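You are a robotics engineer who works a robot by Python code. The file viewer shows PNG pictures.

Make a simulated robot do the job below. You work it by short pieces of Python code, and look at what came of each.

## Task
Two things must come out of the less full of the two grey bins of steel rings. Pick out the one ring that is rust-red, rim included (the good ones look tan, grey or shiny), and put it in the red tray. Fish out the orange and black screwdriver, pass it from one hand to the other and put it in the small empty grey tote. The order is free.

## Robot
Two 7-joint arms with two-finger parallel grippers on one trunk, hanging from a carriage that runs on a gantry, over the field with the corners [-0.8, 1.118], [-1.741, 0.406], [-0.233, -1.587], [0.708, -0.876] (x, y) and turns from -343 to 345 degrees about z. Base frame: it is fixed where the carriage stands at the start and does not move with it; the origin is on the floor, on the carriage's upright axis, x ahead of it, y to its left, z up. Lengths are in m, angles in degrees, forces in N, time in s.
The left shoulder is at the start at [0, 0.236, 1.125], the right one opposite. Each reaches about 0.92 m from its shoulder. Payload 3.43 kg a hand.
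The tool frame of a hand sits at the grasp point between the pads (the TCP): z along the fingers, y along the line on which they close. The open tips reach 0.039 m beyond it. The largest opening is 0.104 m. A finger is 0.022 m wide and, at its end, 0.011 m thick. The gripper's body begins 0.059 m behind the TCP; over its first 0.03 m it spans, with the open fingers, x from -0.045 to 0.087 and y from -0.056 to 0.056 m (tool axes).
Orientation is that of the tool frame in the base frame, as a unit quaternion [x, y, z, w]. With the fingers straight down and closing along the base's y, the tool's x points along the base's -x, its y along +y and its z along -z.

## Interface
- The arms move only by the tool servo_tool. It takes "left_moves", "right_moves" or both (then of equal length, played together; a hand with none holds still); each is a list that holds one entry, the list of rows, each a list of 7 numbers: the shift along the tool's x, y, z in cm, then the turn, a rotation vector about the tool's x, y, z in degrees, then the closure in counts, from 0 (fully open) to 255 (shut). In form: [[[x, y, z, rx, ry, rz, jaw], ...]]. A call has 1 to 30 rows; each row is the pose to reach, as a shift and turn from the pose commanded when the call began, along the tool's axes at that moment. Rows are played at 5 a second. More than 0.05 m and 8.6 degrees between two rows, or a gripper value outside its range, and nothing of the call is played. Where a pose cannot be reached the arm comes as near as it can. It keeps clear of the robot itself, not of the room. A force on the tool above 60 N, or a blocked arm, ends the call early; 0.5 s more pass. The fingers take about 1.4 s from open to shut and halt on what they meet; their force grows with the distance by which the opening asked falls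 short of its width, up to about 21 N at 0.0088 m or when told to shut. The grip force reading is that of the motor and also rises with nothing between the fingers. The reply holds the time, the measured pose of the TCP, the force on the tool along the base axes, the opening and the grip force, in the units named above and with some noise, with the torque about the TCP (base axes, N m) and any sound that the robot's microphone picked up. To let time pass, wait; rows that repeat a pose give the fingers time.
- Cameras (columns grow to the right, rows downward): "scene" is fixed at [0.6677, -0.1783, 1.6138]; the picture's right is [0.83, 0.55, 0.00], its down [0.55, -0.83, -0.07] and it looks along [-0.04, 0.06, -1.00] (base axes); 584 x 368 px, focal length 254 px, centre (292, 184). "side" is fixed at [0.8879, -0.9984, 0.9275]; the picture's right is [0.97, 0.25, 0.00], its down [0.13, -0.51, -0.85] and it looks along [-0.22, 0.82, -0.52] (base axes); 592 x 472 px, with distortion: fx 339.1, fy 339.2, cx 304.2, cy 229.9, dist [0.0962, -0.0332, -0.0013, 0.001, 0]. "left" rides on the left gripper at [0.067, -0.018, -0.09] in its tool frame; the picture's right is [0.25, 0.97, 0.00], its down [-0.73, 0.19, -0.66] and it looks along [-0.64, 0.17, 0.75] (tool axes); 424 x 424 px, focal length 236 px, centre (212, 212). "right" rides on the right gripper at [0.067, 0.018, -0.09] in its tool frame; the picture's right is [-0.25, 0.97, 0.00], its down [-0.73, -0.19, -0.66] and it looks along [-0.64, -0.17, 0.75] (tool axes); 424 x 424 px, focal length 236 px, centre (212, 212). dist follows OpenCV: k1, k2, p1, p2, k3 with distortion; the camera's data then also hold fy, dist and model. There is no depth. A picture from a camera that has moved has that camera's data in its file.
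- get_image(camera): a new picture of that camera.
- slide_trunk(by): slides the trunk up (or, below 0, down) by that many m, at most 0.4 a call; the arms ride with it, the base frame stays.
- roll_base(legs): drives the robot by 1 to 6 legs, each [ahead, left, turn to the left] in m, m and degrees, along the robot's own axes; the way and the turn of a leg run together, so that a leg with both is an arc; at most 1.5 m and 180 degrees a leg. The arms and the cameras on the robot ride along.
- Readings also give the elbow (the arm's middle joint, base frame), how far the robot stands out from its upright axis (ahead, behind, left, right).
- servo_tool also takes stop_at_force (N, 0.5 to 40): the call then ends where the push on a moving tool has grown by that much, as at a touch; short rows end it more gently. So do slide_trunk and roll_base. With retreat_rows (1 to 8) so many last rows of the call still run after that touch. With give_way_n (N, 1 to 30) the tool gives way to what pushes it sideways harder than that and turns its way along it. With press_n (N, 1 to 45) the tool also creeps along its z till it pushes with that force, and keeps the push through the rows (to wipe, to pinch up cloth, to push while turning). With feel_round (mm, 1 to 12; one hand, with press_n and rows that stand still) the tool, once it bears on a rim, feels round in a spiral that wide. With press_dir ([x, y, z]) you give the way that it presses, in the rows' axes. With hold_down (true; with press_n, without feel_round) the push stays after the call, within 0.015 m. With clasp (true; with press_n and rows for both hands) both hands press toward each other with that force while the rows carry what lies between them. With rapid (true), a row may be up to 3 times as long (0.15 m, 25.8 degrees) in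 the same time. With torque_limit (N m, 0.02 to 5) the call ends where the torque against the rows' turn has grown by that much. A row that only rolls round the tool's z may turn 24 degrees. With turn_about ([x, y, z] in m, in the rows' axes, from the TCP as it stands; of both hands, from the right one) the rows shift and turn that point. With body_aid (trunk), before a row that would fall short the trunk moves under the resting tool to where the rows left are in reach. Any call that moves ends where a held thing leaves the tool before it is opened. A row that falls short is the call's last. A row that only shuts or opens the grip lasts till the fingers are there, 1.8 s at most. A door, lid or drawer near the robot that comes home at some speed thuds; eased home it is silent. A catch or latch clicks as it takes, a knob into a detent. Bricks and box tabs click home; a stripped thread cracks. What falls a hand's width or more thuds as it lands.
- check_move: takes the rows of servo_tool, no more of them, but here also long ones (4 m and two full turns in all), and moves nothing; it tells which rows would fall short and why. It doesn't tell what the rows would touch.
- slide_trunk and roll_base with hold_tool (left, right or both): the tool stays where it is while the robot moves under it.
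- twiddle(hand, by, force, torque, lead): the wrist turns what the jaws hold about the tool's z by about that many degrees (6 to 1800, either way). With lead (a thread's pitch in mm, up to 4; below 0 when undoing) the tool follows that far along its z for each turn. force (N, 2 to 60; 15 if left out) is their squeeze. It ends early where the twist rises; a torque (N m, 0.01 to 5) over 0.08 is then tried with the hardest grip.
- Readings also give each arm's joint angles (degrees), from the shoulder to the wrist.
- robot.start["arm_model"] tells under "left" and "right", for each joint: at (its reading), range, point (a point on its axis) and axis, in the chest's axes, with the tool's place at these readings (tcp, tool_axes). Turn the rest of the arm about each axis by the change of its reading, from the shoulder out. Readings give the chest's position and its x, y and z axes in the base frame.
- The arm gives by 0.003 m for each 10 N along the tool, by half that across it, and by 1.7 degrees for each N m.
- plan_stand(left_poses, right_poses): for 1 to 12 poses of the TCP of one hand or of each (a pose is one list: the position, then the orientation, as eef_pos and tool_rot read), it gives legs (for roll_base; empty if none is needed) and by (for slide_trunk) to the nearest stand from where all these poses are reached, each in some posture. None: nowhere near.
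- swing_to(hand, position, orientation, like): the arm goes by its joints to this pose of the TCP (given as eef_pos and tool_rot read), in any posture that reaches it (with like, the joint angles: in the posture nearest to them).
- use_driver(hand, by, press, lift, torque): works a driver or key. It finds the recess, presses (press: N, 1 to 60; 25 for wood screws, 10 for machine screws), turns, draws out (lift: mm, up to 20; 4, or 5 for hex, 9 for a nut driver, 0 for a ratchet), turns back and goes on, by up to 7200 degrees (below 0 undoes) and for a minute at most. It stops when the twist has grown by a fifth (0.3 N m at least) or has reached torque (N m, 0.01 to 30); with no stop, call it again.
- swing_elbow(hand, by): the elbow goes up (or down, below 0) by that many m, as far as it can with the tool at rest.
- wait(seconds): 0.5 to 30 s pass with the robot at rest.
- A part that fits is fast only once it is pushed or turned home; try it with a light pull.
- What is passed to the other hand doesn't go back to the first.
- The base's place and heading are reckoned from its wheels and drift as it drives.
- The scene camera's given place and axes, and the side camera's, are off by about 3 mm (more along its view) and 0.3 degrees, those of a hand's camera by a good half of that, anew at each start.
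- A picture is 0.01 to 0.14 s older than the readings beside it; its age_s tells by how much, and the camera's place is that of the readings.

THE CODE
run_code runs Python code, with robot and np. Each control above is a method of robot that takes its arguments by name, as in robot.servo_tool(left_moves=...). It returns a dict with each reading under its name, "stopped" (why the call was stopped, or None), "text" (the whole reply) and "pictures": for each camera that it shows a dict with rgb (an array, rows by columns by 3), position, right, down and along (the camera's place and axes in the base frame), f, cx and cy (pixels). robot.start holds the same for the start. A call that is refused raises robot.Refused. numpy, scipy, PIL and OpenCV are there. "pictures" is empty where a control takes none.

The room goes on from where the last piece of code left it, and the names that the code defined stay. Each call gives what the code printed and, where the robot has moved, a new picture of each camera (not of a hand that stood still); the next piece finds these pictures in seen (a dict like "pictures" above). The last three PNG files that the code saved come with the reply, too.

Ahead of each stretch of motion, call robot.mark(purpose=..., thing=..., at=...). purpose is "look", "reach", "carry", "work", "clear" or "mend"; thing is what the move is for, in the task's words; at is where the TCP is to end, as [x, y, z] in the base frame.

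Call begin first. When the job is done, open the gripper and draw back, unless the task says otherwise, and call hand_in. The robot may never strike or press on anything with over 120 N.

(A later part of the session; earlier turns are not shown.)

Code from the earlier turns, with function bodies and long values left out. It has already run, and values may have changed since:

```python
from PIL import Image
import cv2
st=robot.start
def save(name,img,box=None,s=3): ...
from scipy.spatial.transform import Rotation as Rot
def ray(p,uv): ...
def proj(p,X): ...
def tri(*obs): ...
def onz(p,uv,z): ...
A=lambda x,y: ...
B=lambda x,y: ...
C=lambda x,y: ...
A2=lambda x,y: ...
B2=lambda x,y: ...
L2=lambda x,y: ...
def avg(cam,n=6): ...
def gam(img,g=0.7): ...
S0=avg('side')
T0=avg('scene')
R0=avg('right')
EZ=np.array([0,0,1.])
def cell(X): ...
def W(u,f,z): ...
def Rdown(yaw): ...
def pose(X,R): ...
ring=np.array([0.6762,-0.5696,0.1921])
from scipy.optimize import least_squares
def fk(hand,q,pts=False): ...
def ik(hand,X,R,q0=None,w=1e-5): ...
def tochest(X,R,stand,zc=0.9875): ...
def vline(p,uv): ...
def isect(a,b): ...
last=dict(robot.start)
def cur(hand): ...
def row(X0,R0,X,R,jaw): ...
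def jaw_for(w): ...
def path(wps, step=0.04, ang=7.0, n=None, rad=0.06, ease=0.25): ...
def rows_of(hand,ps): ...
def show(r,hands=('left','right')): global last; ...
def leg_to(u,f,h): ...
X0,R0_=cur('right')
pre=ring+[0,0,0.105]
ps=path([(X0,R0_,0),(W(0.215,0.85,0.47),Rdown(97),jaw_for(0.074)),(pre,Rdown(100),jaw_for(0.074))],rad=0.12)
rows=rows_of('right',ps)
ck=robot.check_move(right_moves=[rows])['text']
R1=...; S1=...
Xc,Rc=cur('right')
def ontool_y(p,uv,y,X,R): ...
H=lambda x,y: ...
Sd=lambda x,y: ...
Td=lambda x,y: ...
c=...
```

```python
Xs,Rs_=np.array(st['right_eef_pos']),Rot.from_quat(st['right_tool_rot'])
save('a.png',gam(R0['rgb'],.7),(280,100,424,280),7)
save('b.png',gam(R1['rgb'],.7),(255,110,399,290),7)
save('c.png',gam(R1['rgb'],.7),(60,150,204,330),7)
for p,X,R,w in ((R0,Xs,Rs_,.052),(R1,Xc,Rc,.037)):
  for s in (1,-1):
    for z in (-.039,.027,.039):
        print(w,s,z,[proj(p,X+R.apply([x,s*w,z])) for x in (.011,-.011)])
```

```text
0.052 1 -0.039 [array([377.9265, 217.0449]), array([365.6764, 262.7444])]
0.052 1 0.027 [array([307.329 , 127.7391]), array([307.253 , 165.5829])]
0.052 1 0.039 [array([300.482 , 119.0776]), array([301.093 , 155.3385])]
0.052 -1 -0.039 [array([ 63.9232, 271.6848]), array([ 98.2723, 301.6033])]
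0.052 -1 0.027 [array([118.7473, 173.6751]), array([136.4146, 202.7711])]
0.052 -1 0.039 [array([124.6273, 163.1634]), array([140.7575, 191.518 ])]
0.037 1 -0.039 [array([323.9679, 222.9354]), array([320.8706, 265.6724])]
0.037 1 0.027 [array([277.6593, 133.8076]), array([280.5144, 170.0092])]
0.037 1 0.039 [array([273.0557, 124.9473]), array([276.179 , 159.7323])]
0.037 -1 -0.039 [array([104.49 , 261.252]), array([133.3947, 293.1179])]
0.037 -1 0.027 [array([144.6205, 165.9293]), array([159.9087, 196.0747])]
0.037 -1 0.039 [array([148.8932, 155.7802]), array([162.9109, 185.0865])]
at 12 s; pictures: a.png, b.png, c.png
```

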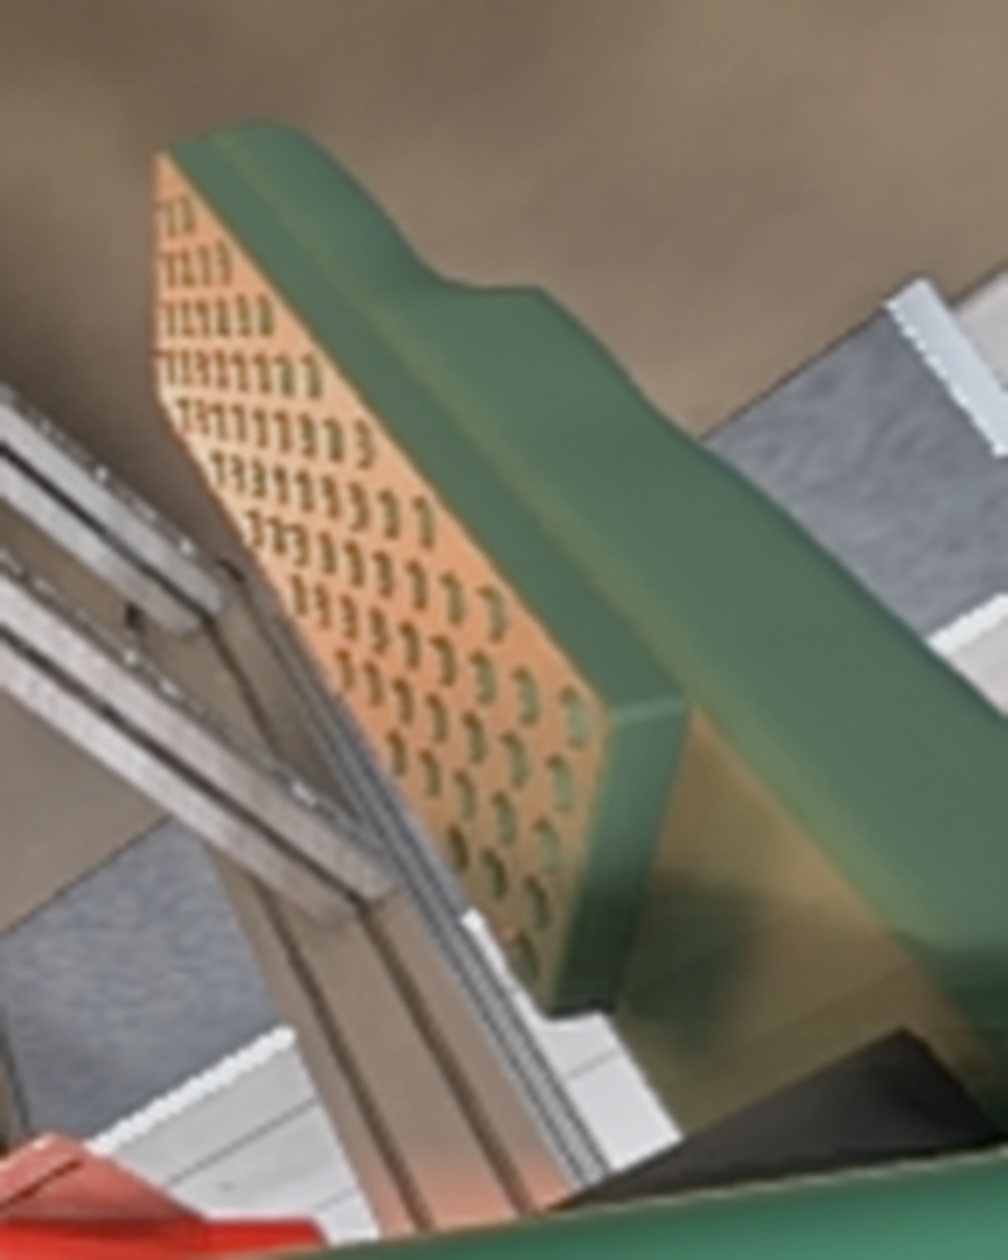

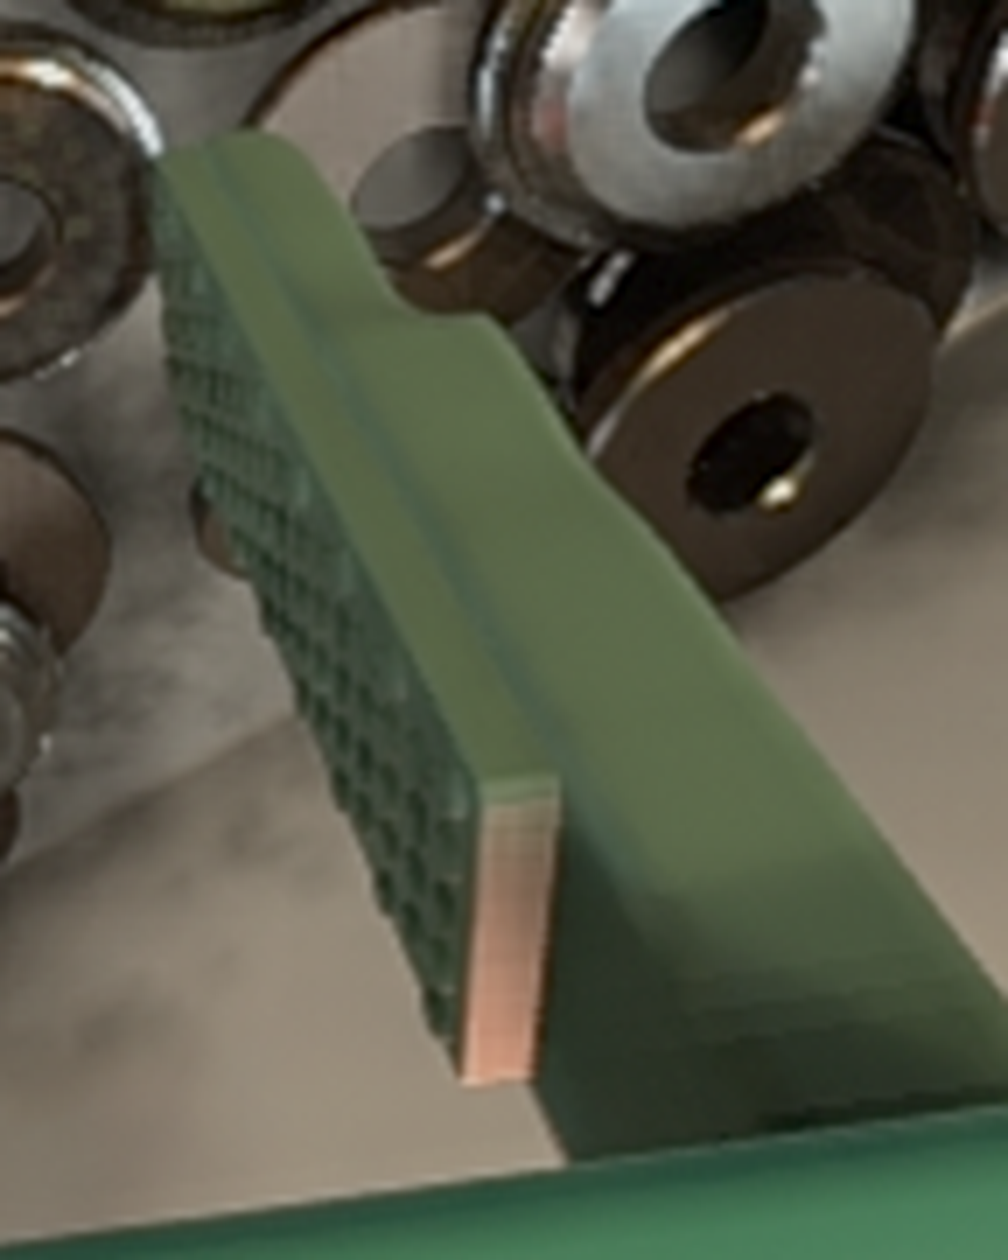

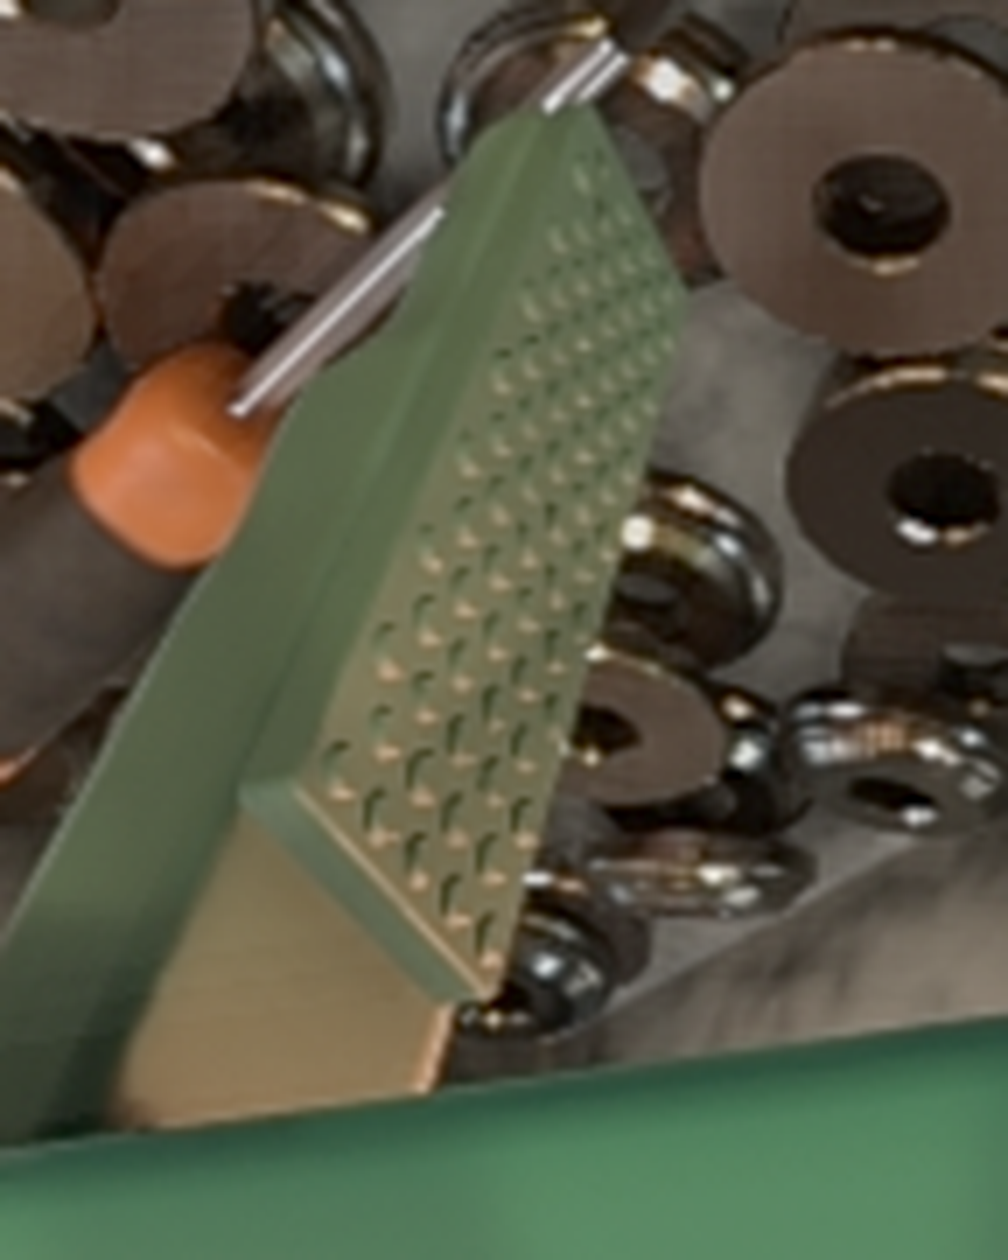

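```python
from scipy.ndimage import map_coordinates, gaussian_filter
def nrm(a,b): n=np.array([a,b,1.]);return n/np.linalg.norm(n)
def circ(c,n,r,t):
    e1=np.cross([0,1,0],n);e1/=np.linalg.norm(e1);e2=np.cross(n,e1)
    return c+r*(np.cos(t)[:,None]*e1+np.sin(t)[:,None]*e2)
def projs(p,Xs):
    d=np.array(Xs,float)-p['position'];c=np.c_[d@p['right'],d@p['down'],d@p['along']]
    if 'dist' in p:
        K=np.array([[p['f'],0,p['cx']],[0,p['fy'],p['cy']],[0,0,1]])
        return cv2.projectPoints(c,np.zeros(3),np.zeros(3),K,np.array(p['dist']))[0][:,0]
    return np.c_[p['cx']+p['f']*c[:,0]/c[:,2],p['cy']+p['f']*c[:,1]/c[:,2]]
def res_circ(p,pts,c,n,r):
    out=[]
    for uv in pts:
        o,d=ray(p,uv);s=((c-o)@n)/(d@n);out.append((np.linalg.norm(o+s*d-c)-r)/s*p['f'])
    return np.array(out)
def fitc(p,pts,r,c0,extra=None):
    def f(x):
        e=res_circ(p,pts,x[:3],nrm(*x[3:5]),r)
        if extra is not None: e=np.r_[e,res_circ(p,extra,x[:3],nrm(*x[3:5]),x[5])]
        return np.r_[e,0.3*x[3:5]]
    s=least_squares(f,np.r_[c0,0,0,0.009],loss='soft_l1',f_scale=.3,x_scale=[.001]*3+[.05]*2+[.001]);return s.x,np.sqrt(np.mean(s.fun**2))
def refine(p,c,n,r,rng=3,sign=-1,N=72):
    g=gaussian_filter(np.log(p['rgb'].astype(float).mean(2)+15),0.5);G=p['rgb'].astype(float).mean(2)
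    t=np.linspace(0,2*np.pi,N,endpoint=False);a=projs(p,circ(c,n,r,t));b=projs(p,circ(c,n,r*1.02,t));pts=[]
    for u,v in zip(a,b):
        d=(v-u)/np.linalg.norm(v-u);s=np.arange(-rng,rng+.01,.1);q=u+s[:,None]*d
        if q.min()<2 or q[:,0].max()>G.shape[1]-2 or q[:,1].max()>G.shape[0]-2: continue
        val=map_coordinates(G,[q[:,1]-.5,q[:,0]-.5],order=3);gr=sign*np.gradient(val);k=np.argmax(gr)
        if 2<k<len(s)-3 and gr[k]>0.8: pts.append(q[k])
    return np.array(pts)
def overlay(name,p,box,s,curves=(),pts=(),g=.7):
    im=np.array(Image.fromarray(gam(p['rgb'],g)).crop(box).resize((int((box[2]-box[0])*s),int((box[3]-box[1])*s)),Image.BICUBIC))
    for cv_,col in curves: cv2.polylines(im,[((projs(p,cv_)-box[:2])*s).round().astype(np.int32)],False,col,1,cv2.LINE_AA)
    for q in pts: cv2.circle(im,tuple(((np.array(q)-box[:2])*s).round().astype(int).tolist()),2,(0,255,0),-1)
    Image.fromarray(im).save(name)
TT=np.linspace(0,2*np.pi,90)
man={'yellow':([(144,345),(225,252),(330,280),(385,395),(300,490),(190,445)],(0.7778,-0.5813,0.1958),(708,516)),
'tan':([(287,160),(380,59),(480,110),(531,240),(440,339),(330,280)],(0.7352,-0.6108,0.1868),(536,600)),
'white':([(800,125),(830,185),(895,213),(990,175),(1045,90),(1057,15)],(0.6269,-0.6283,0.1867),(155,566)),
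'top':([(530,575),(605,513),(670,535),(699,600),(625,663),(555,635)],(0.7066,-0.5084,0.186),(551,255)),
'tan2':([(60,585),(120,545),(200,570),(242,645),(185,684),(95,650)],(0.853,-0.5096,0.186),(1003,370)),
'tl':([(10,140),(90,205),(175,229),(245,195),(265,120),(240,45),(205,5)],(0.78,-0.63,0.186),None),
'tr':([(1112,150),(1135,225),(1195,252),(1290,210),(1370,110),(1390,20),(1130,70)],(0.565,-0.61,0.186),None)}
fits={};cur_=[];allp=[]
for k,(pp,c0,sv) in man.items():
    x,e=fitc(R1,np.array(pp)/3.3,.026,np.array(c0))
    for it in range(2):
        pts=refine(R1,x[:3],nrm(*x[3:5]),.026,2.0);x,e=fitc(R1,pts,.026,x[:3])
    fits[k]=x;allp+=list(pts);cur_.append((circ(x[:3],nrm(*x[3:5]),.026,TT),(255,0,0)))
    print(k,x,round(e,2),len(pts),(projs(S0,[x[:3]])[0]-(210,345))*7.5,sv)
overlay('a.png',R1,(0,0,424,260),3.5,cur_,allp)
overlay('b.png',S0,(195,345,400,470),7,cur_)
```

```text
yellow [ 0.7761 -0.5814  0.1947 -1.0179 -0.344   0.009 ] 0.12 72 [700.8784 519.9175] (708, 516)
tan [ 0.7353 -0.6104  0.1861 -0.0091  0.0057  0.009 ] 0.16 72 [535.8466 601.28  ] (536, 600)
white [ 0.626  -0.6271  0.1832  0.0457  0.0487  0.009 ] 0.1 38 [156.0203 568.2815] (155, 566)
top [ 0.707  -0.5066  0.1835 -0.043  -0.0746  0.009 ] 0.34 60 [553.0393 258.3629] (551, 255)
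tan2 [ 0.8532 -0.5091  0.1847 -0.031  -0.0358  0.009 ] 0.42 71 [1003.0075  375.3756] (1003, 370)
tl [ 0.784  -0.6368  0.1932 -0.0943  0.2853  0.009 ] 0.16 37 [676.4308 733.1011] None
tr [ 0.5599 -0.6148  0.1874 -0.0073  0.0202  0.009 ] 0.23 42 [-32.7012 463.7832] None
at 12 s; pictures: a.png, b.png
```

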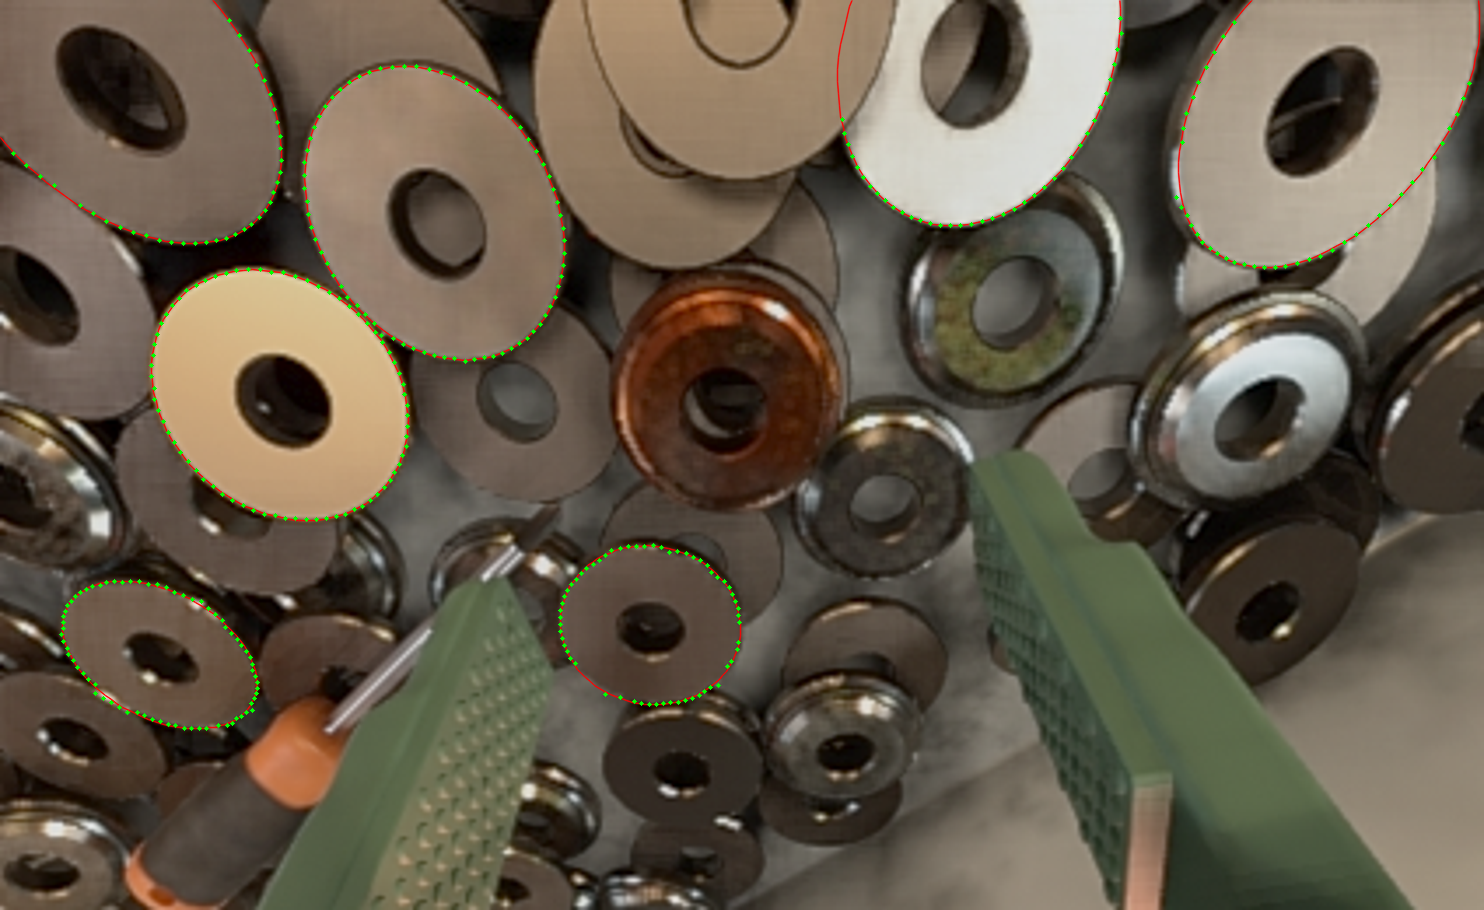

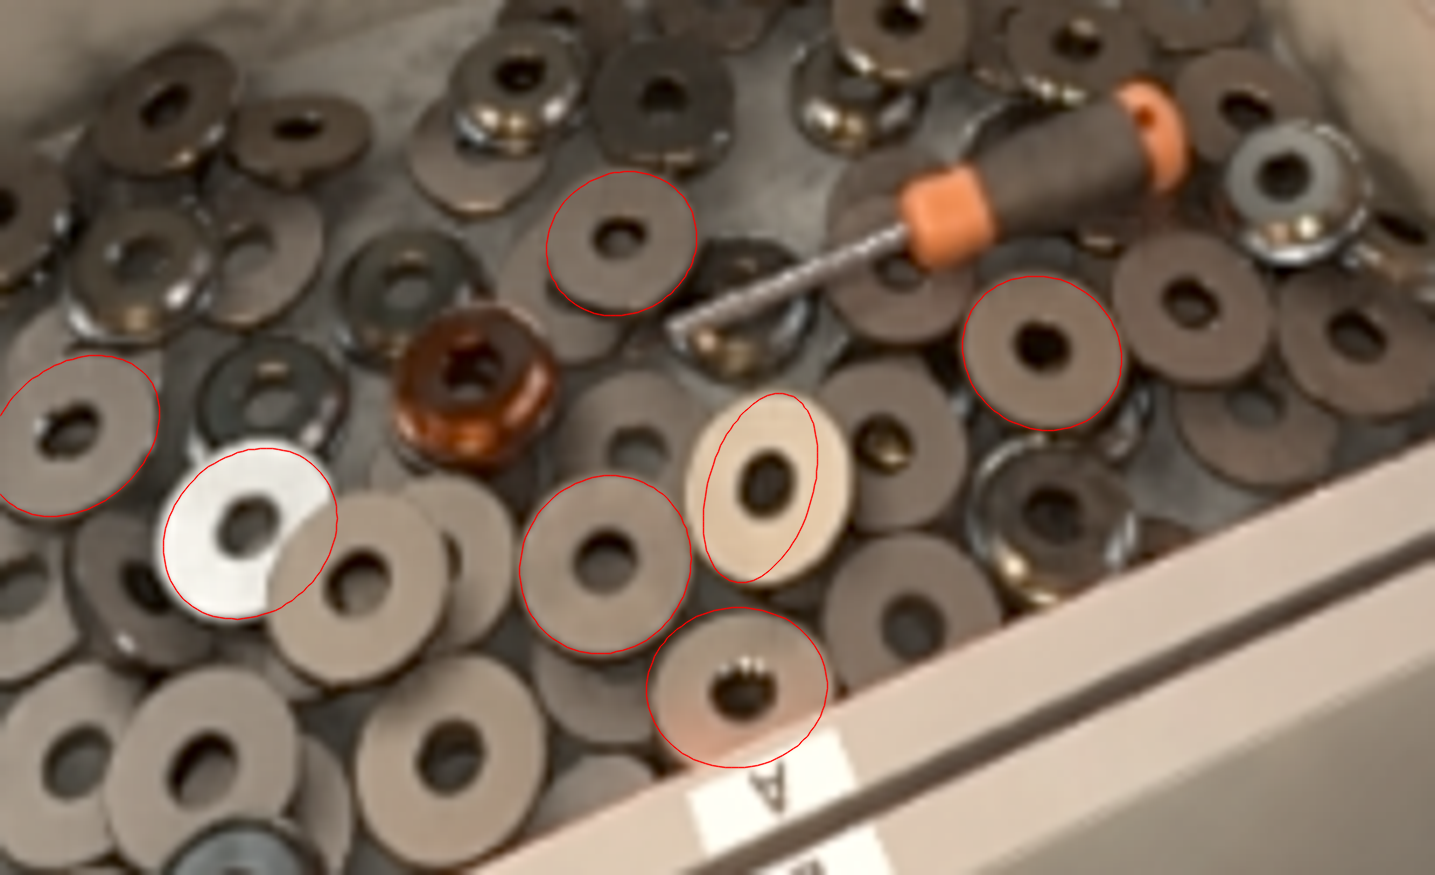

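```python
Z=lambda L:np.array(L)/10+(150,50)
cres=Z([(515,258),(630,240),(720,264),(810,332),(880,422),(922,530),(928,620)])
for z in (0.183,0.185,0.187):
    s=least_squares(lambda x:res_circ(R1,cres,np.r_[x,z],EZ,.026),[.675,-.575]);print('lower',z,s.x,s.fun.round(2))
bot=Z([(400,305),(560,270),(660,281),(760,333),(850,433),(900,560),(243,620),(258,520),(300,420)])
s=least_squares(lambda x:res_circ(R1,bot,x,EZ,.026),[.675,-.575,.185]);print('rust bottom',s.x,s.fun.round(2));cb=s.x
hole=Z([(443,660),(480,580),(570,548),(660,585),(694,680),(665,775),(580,815),(480,765)])
s=least_squares(lambda x:res_circ(R1,hole,np.r_[x[:2],cb[2]+.014],EZ,x[2]),[.675,-.575,.009]);print('hole',s.x,s.fun.round(2))
print(tri((R1,hole.mean(0)),(S1,(220+512/12,340+690/12))))
cv=[(circ(cb,EZ,.026,TT),(0,255,0)),(circ(cb+[0,0,.005],EZ,.026,TT),(0,255,255)),(circ(cb+[0,0,.014],EZ,.018,TT),(255,255,0)),(circ(cb+[0,0,.014],EZ,.009,TT),(255,255,0))]
overlay('a.png',R1,(160,65,260,155),12,cv,g=.55)
save('b.png',gam(R1['rgb'],.55),(215,40,424,250),6)
save('c.png',gam(S0['rgb'],.6),(545,258,592,295),20)
```

```text
lower 0.183 [ 0.6758 -0.5726] [ 0.13  0.46  0.21 -0.61 -0.57  0.12  0.69]
lower 0.185 [ 0.676 -0.573] [ 0.04  0.46  0.24 -0.55 -0.53  0.1   0.6 ]
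lower 0.187 [ 0.6761 -0.5734] [-0.05  0.45  0.28 -0.5  -0.49  0.08  0.52]
rust bottom [ 0.6786 -0.5734  0.193 ] [ 0.72 -0.18 -0.01 -0.15 -0.19  0.23  0.17 -0.33 -0.27]
hole [ 0.6784 -0.5746  0.0097] [-0.07  0.28  0.03  0.08 -0.53  0.29  0.41 -0.49]
(array([ 0.6789, -0.5729,  0.2015]), array([0.0005, 0.0005]))
at 12 s; pictures: a.png, b.png, c.png
```

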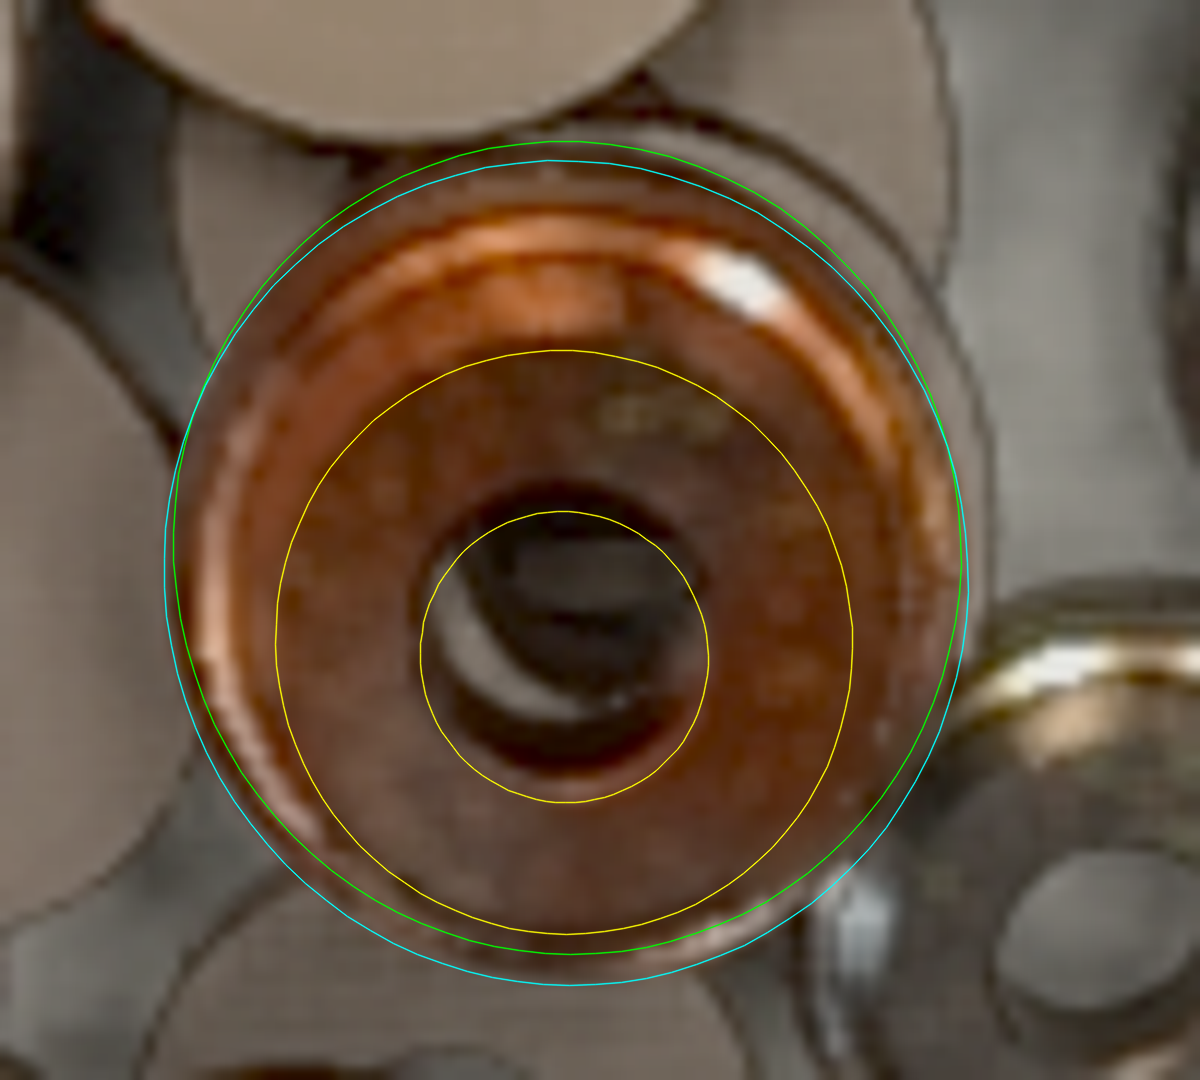

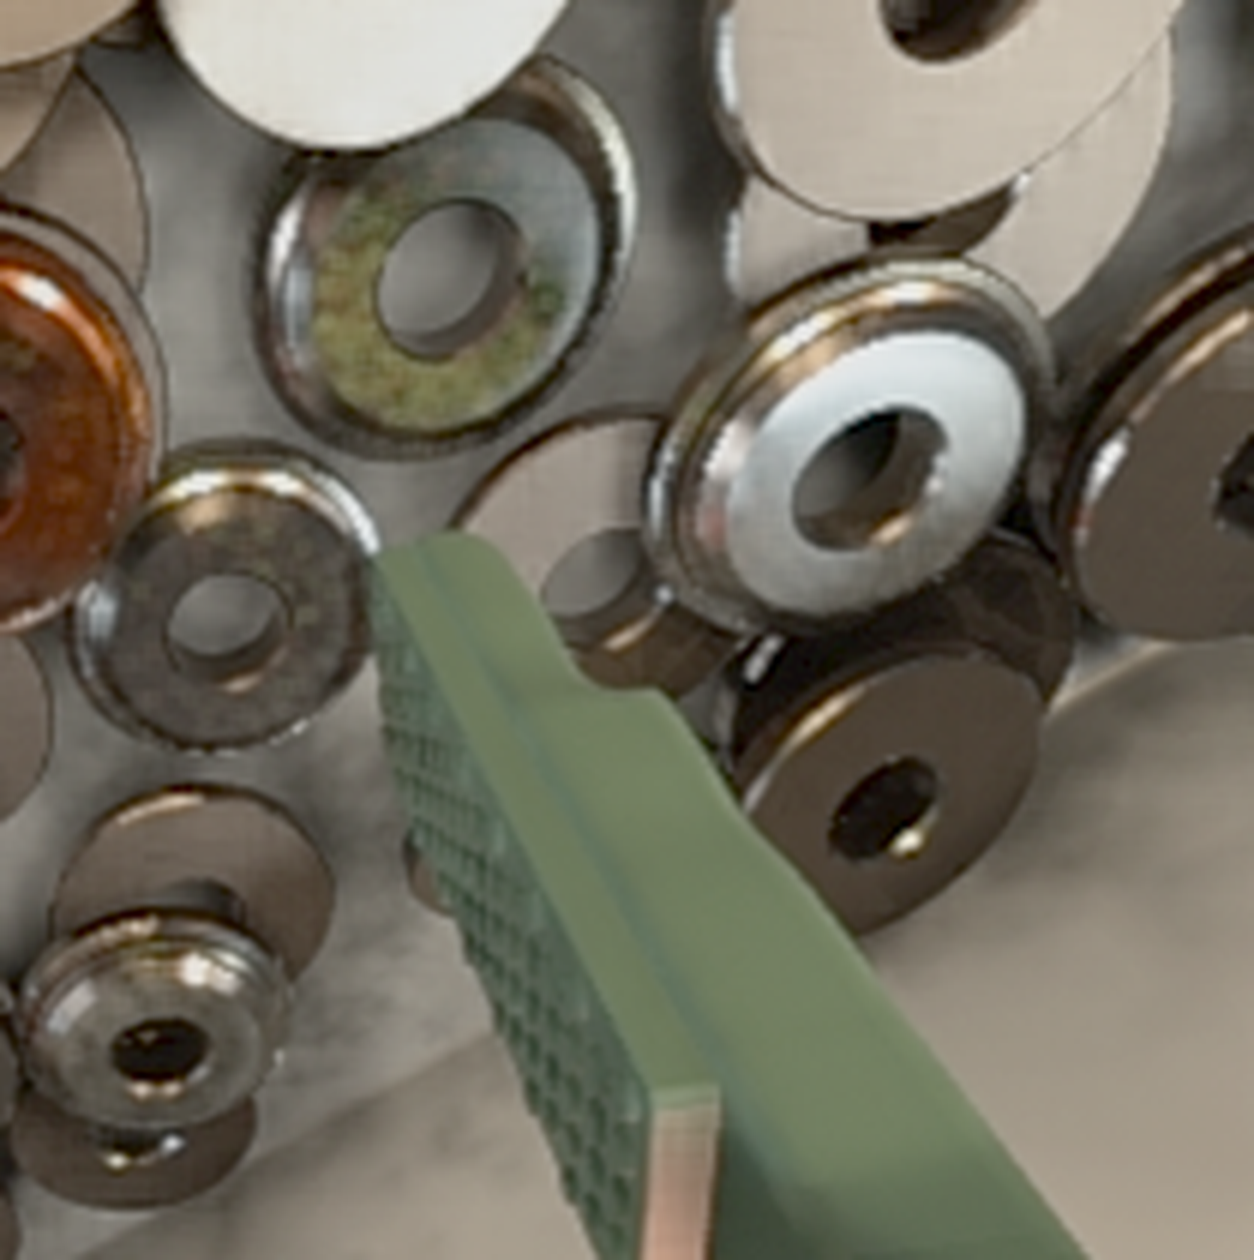

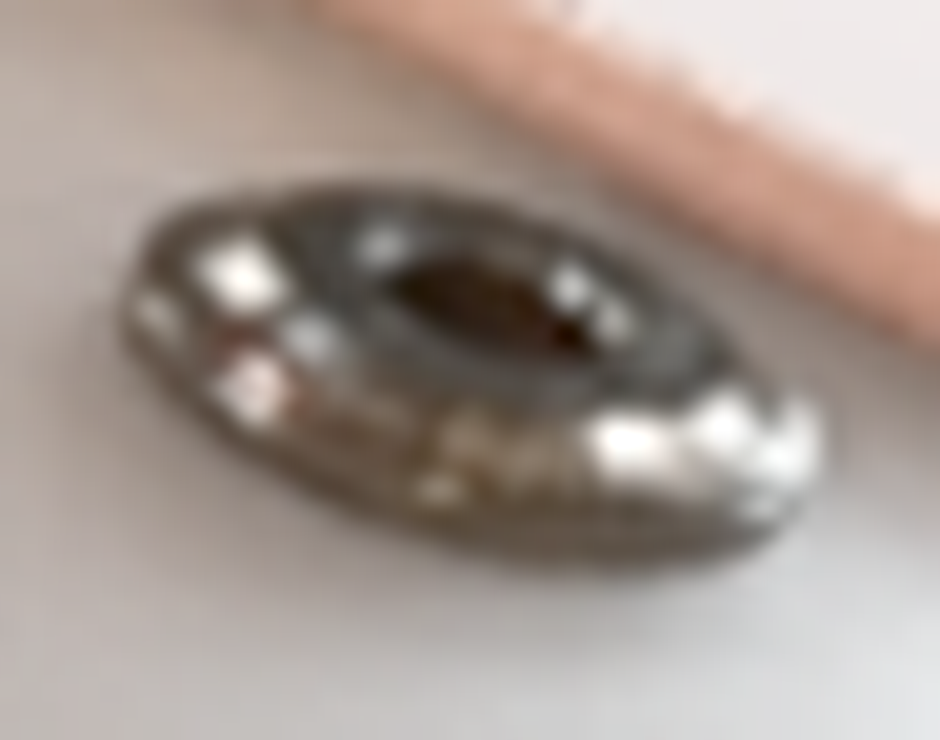

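```python
X0,R0_=cur('right')
tgt=np.array([0.6785,-0.5735,0.238])
ps=path([(X0,R0_,jaw_for(.074)),(tgt,Rdown(100),jaw_for(.064))],step=0.02)
show(robot.servo_tool(right_moves=[rows_of('right',ps)]),['right'])
R2=avg('right',6);S2=avg('side',4);X2,Rr2=cur('right')
save('a.png',gam(R2['rgb'],.7),(80,40,380,300),4.5)
save('b.png',gam(S2['rgb'],.7),(220,350,320,440),12)
```

```text
t 14.5 stopped: None base [0.2512, -0.2922, 57.8] trunk [0.002, 0.642]
right [0.6786, -0.5724, 0.2391] cell [0.1981 0.8654 0.2391] rot [0.766, -0.642, -0.001, -0.002] F [-0.1, -0.6, 0.3] w 0.0638 gf 0.0 q [92.0, -15.4, 4.8, 72.8, 20.6, -73.4, -113.8]
  > right joints allow a turn about the tool's z of: [280.0, -50.0]
at 14 s; pictures: scene, right, left, side, a.png, b.png
```

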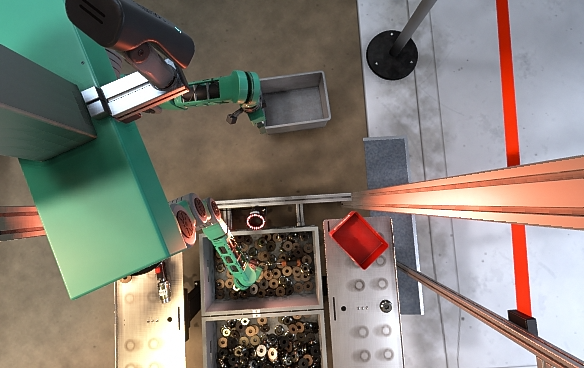

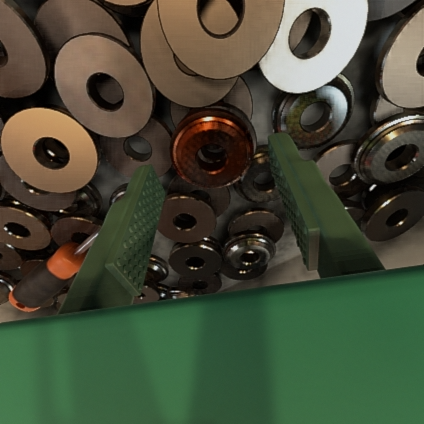

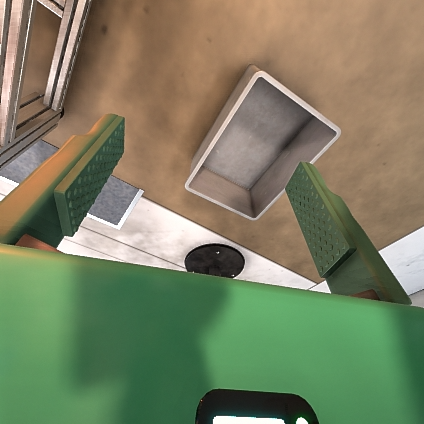

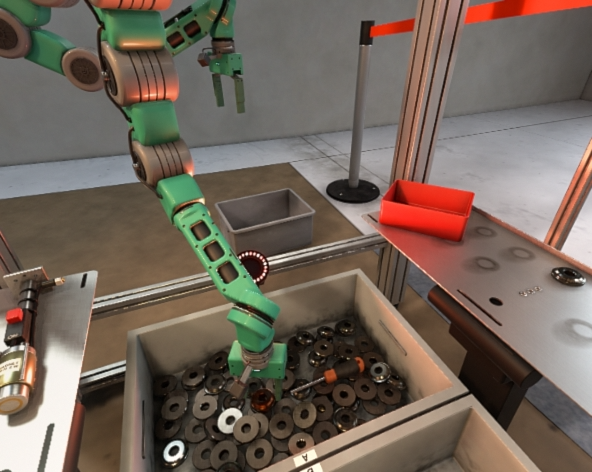

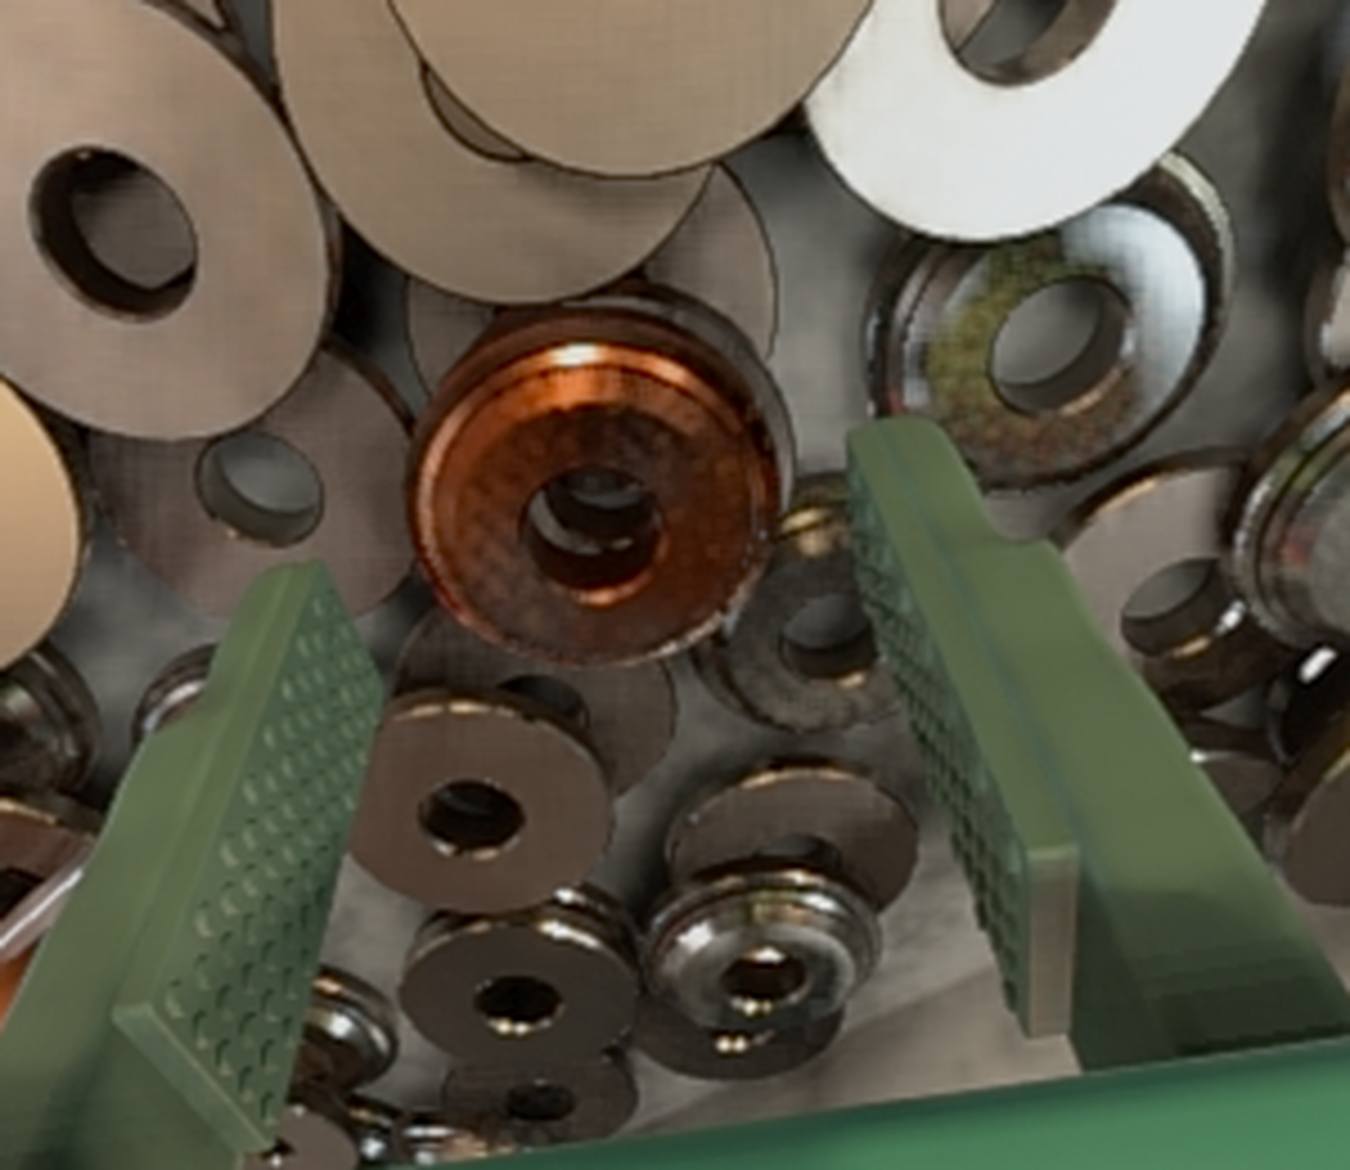

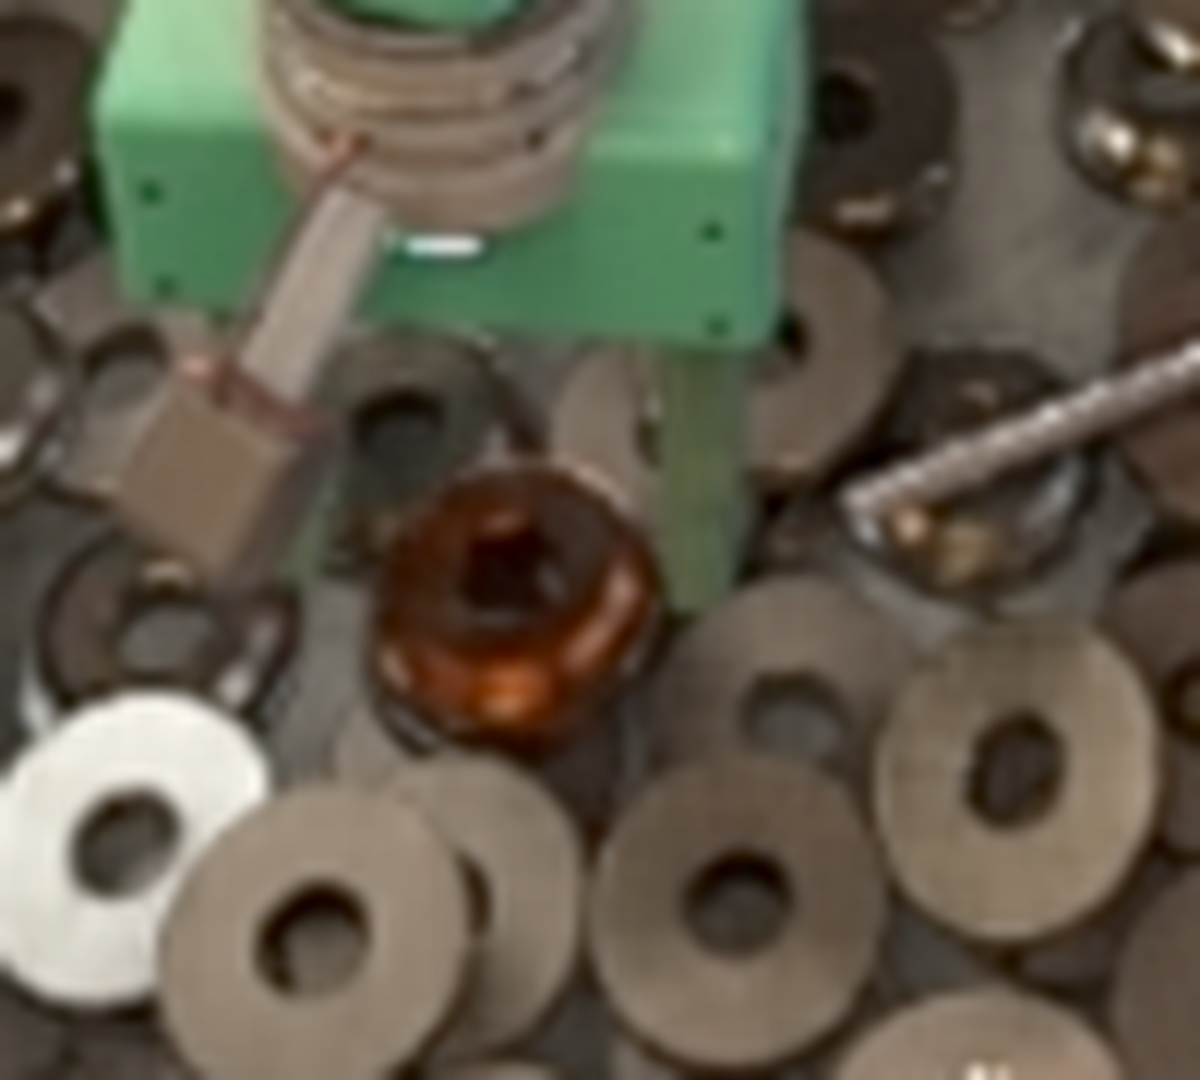

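```python
fits2={}
for k in ('tan','white','top','yellow','tan2'):
    x=fits[k].copy()
    if k=='yellow':
        x[3:5]=[-0.25,0.1];pts1=refine(R1,fits[k][:3],nrm(*fits[k][3:5]),.026,2.0);x,e=fitc(R1,pts1,.026,x[:3]);
        s=least_squares(lambda y:res_circ(R1,pts1,y[:3],nrm(*y[3:5]),.026),np.r_[x[:3],0.2,0.1]);x=np.r_[s.x,0]
    pts1=refine(R1,x[:3],nrm(*x[3:5]),.026,2.0);x2=x.copy()
    for it in range(3):
        pts2=refine(R2,x2[:3],nrm(*x2[3:5]),.026,2.5)
        x2=least_squares(lambda y:np.r_[res_circ(R2,pts2,y[:3],nrm(*y[3:5]),.026),.3*y[3:5]],x2[:5],loss='soft_l1',f_scale=.3).x
    s=least_squares(lambda y:np.r_[res_circ(R1,pts1,y[:3],nrm(*y[3:5]),y[5]),res_circ(R2,pts2,y[:3],nrm(*y[3:5]),y[5])],np.r_[x2[:5],.026],loss='soft_l1',f_scale=.3)
    print(k,x[:5],x2,'joint',s.x,np.std(s.fun).round(2))
Z2=lambda L:np.array(L)/4.5+(80,40)
w=0.0319
for uv,y in [((848,434),w),((851,540),w),((323,562),-w),((383,684),-w),((1030,853),w),((1030,1035),w),((272,1148),-w),((145,1005),-w)]:
    print(ontool_y(R2,Z2(uv),y,X2,Rr2))
save('a.png',gam(R2['rgb'],.55),(160,90,270,200),12)
save('b.png',gam(R2['rgb'],.6),(250,120,340,280),8)
save('c.png',gam(R2['rgb'],.6),(95,150,185,310),8)
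```

```text
tan [ 0.7353 -0.6104  0.1861 -0.0091  0.0057] [ 0.7349 -0.6103  0.1856 -0.0053  0.0002] joint [ 0.7363 -0.6098  0.1827 -0.0062 -0.0018  0.0265] 0.23
white [ 0.626  -0.6271  0.1832  0.0457  0.0487] [ 0.6262 -0.6276  0.1854  0.0079 -0.0082] joint [ 0.6266 -0.6277  0.1864  0.0119 -0.0025  0.0258] 0.12
top [ 0.707  -0.5066  0.1835 -0.043  -0.0746] [ 0.7058 -0.513   0.1908 -0.0398  0.0054] joint [ 0.7068 -0.5071  0.1843 -0.0349 -0.0407  0.0262] 0.7
yellow [ 0.7776 -0.5815  0.1954 -0.2321 -0.2612] [ 0.7773 -0.5814  0.1947 -0.2324 -0.2523] joint [ 0.7791 -0.5805  0.1925 -0.2353 -0.2511  0.0264] 0.17
tan2 [ 0.8532 -0.5091  0.1847 -0.031  -0.0358] [ 0.8519 -0.51    0.1856 -0.0307 -0.0302] joint [ 0.8536 -0.5088  0.1843 -0.0289 -0.0355  0.0261] 0.5
[0.0168 0.0319 0.0162]
[0.0001 0.0319 0.0235]
[ 0.0111 -0.0319  0.0281]
[-0.0087 -0.0319  0.0284]
[ 0.0165  0.0319 -0.0442]
[-0.0021  0.0319 -0.0448]
[-0.0094 -0.0319 -0.0403]
[ 0.0122 -0.0319 -0.0403]
at 14 s; pictures: a.png, b.png, c.png
```

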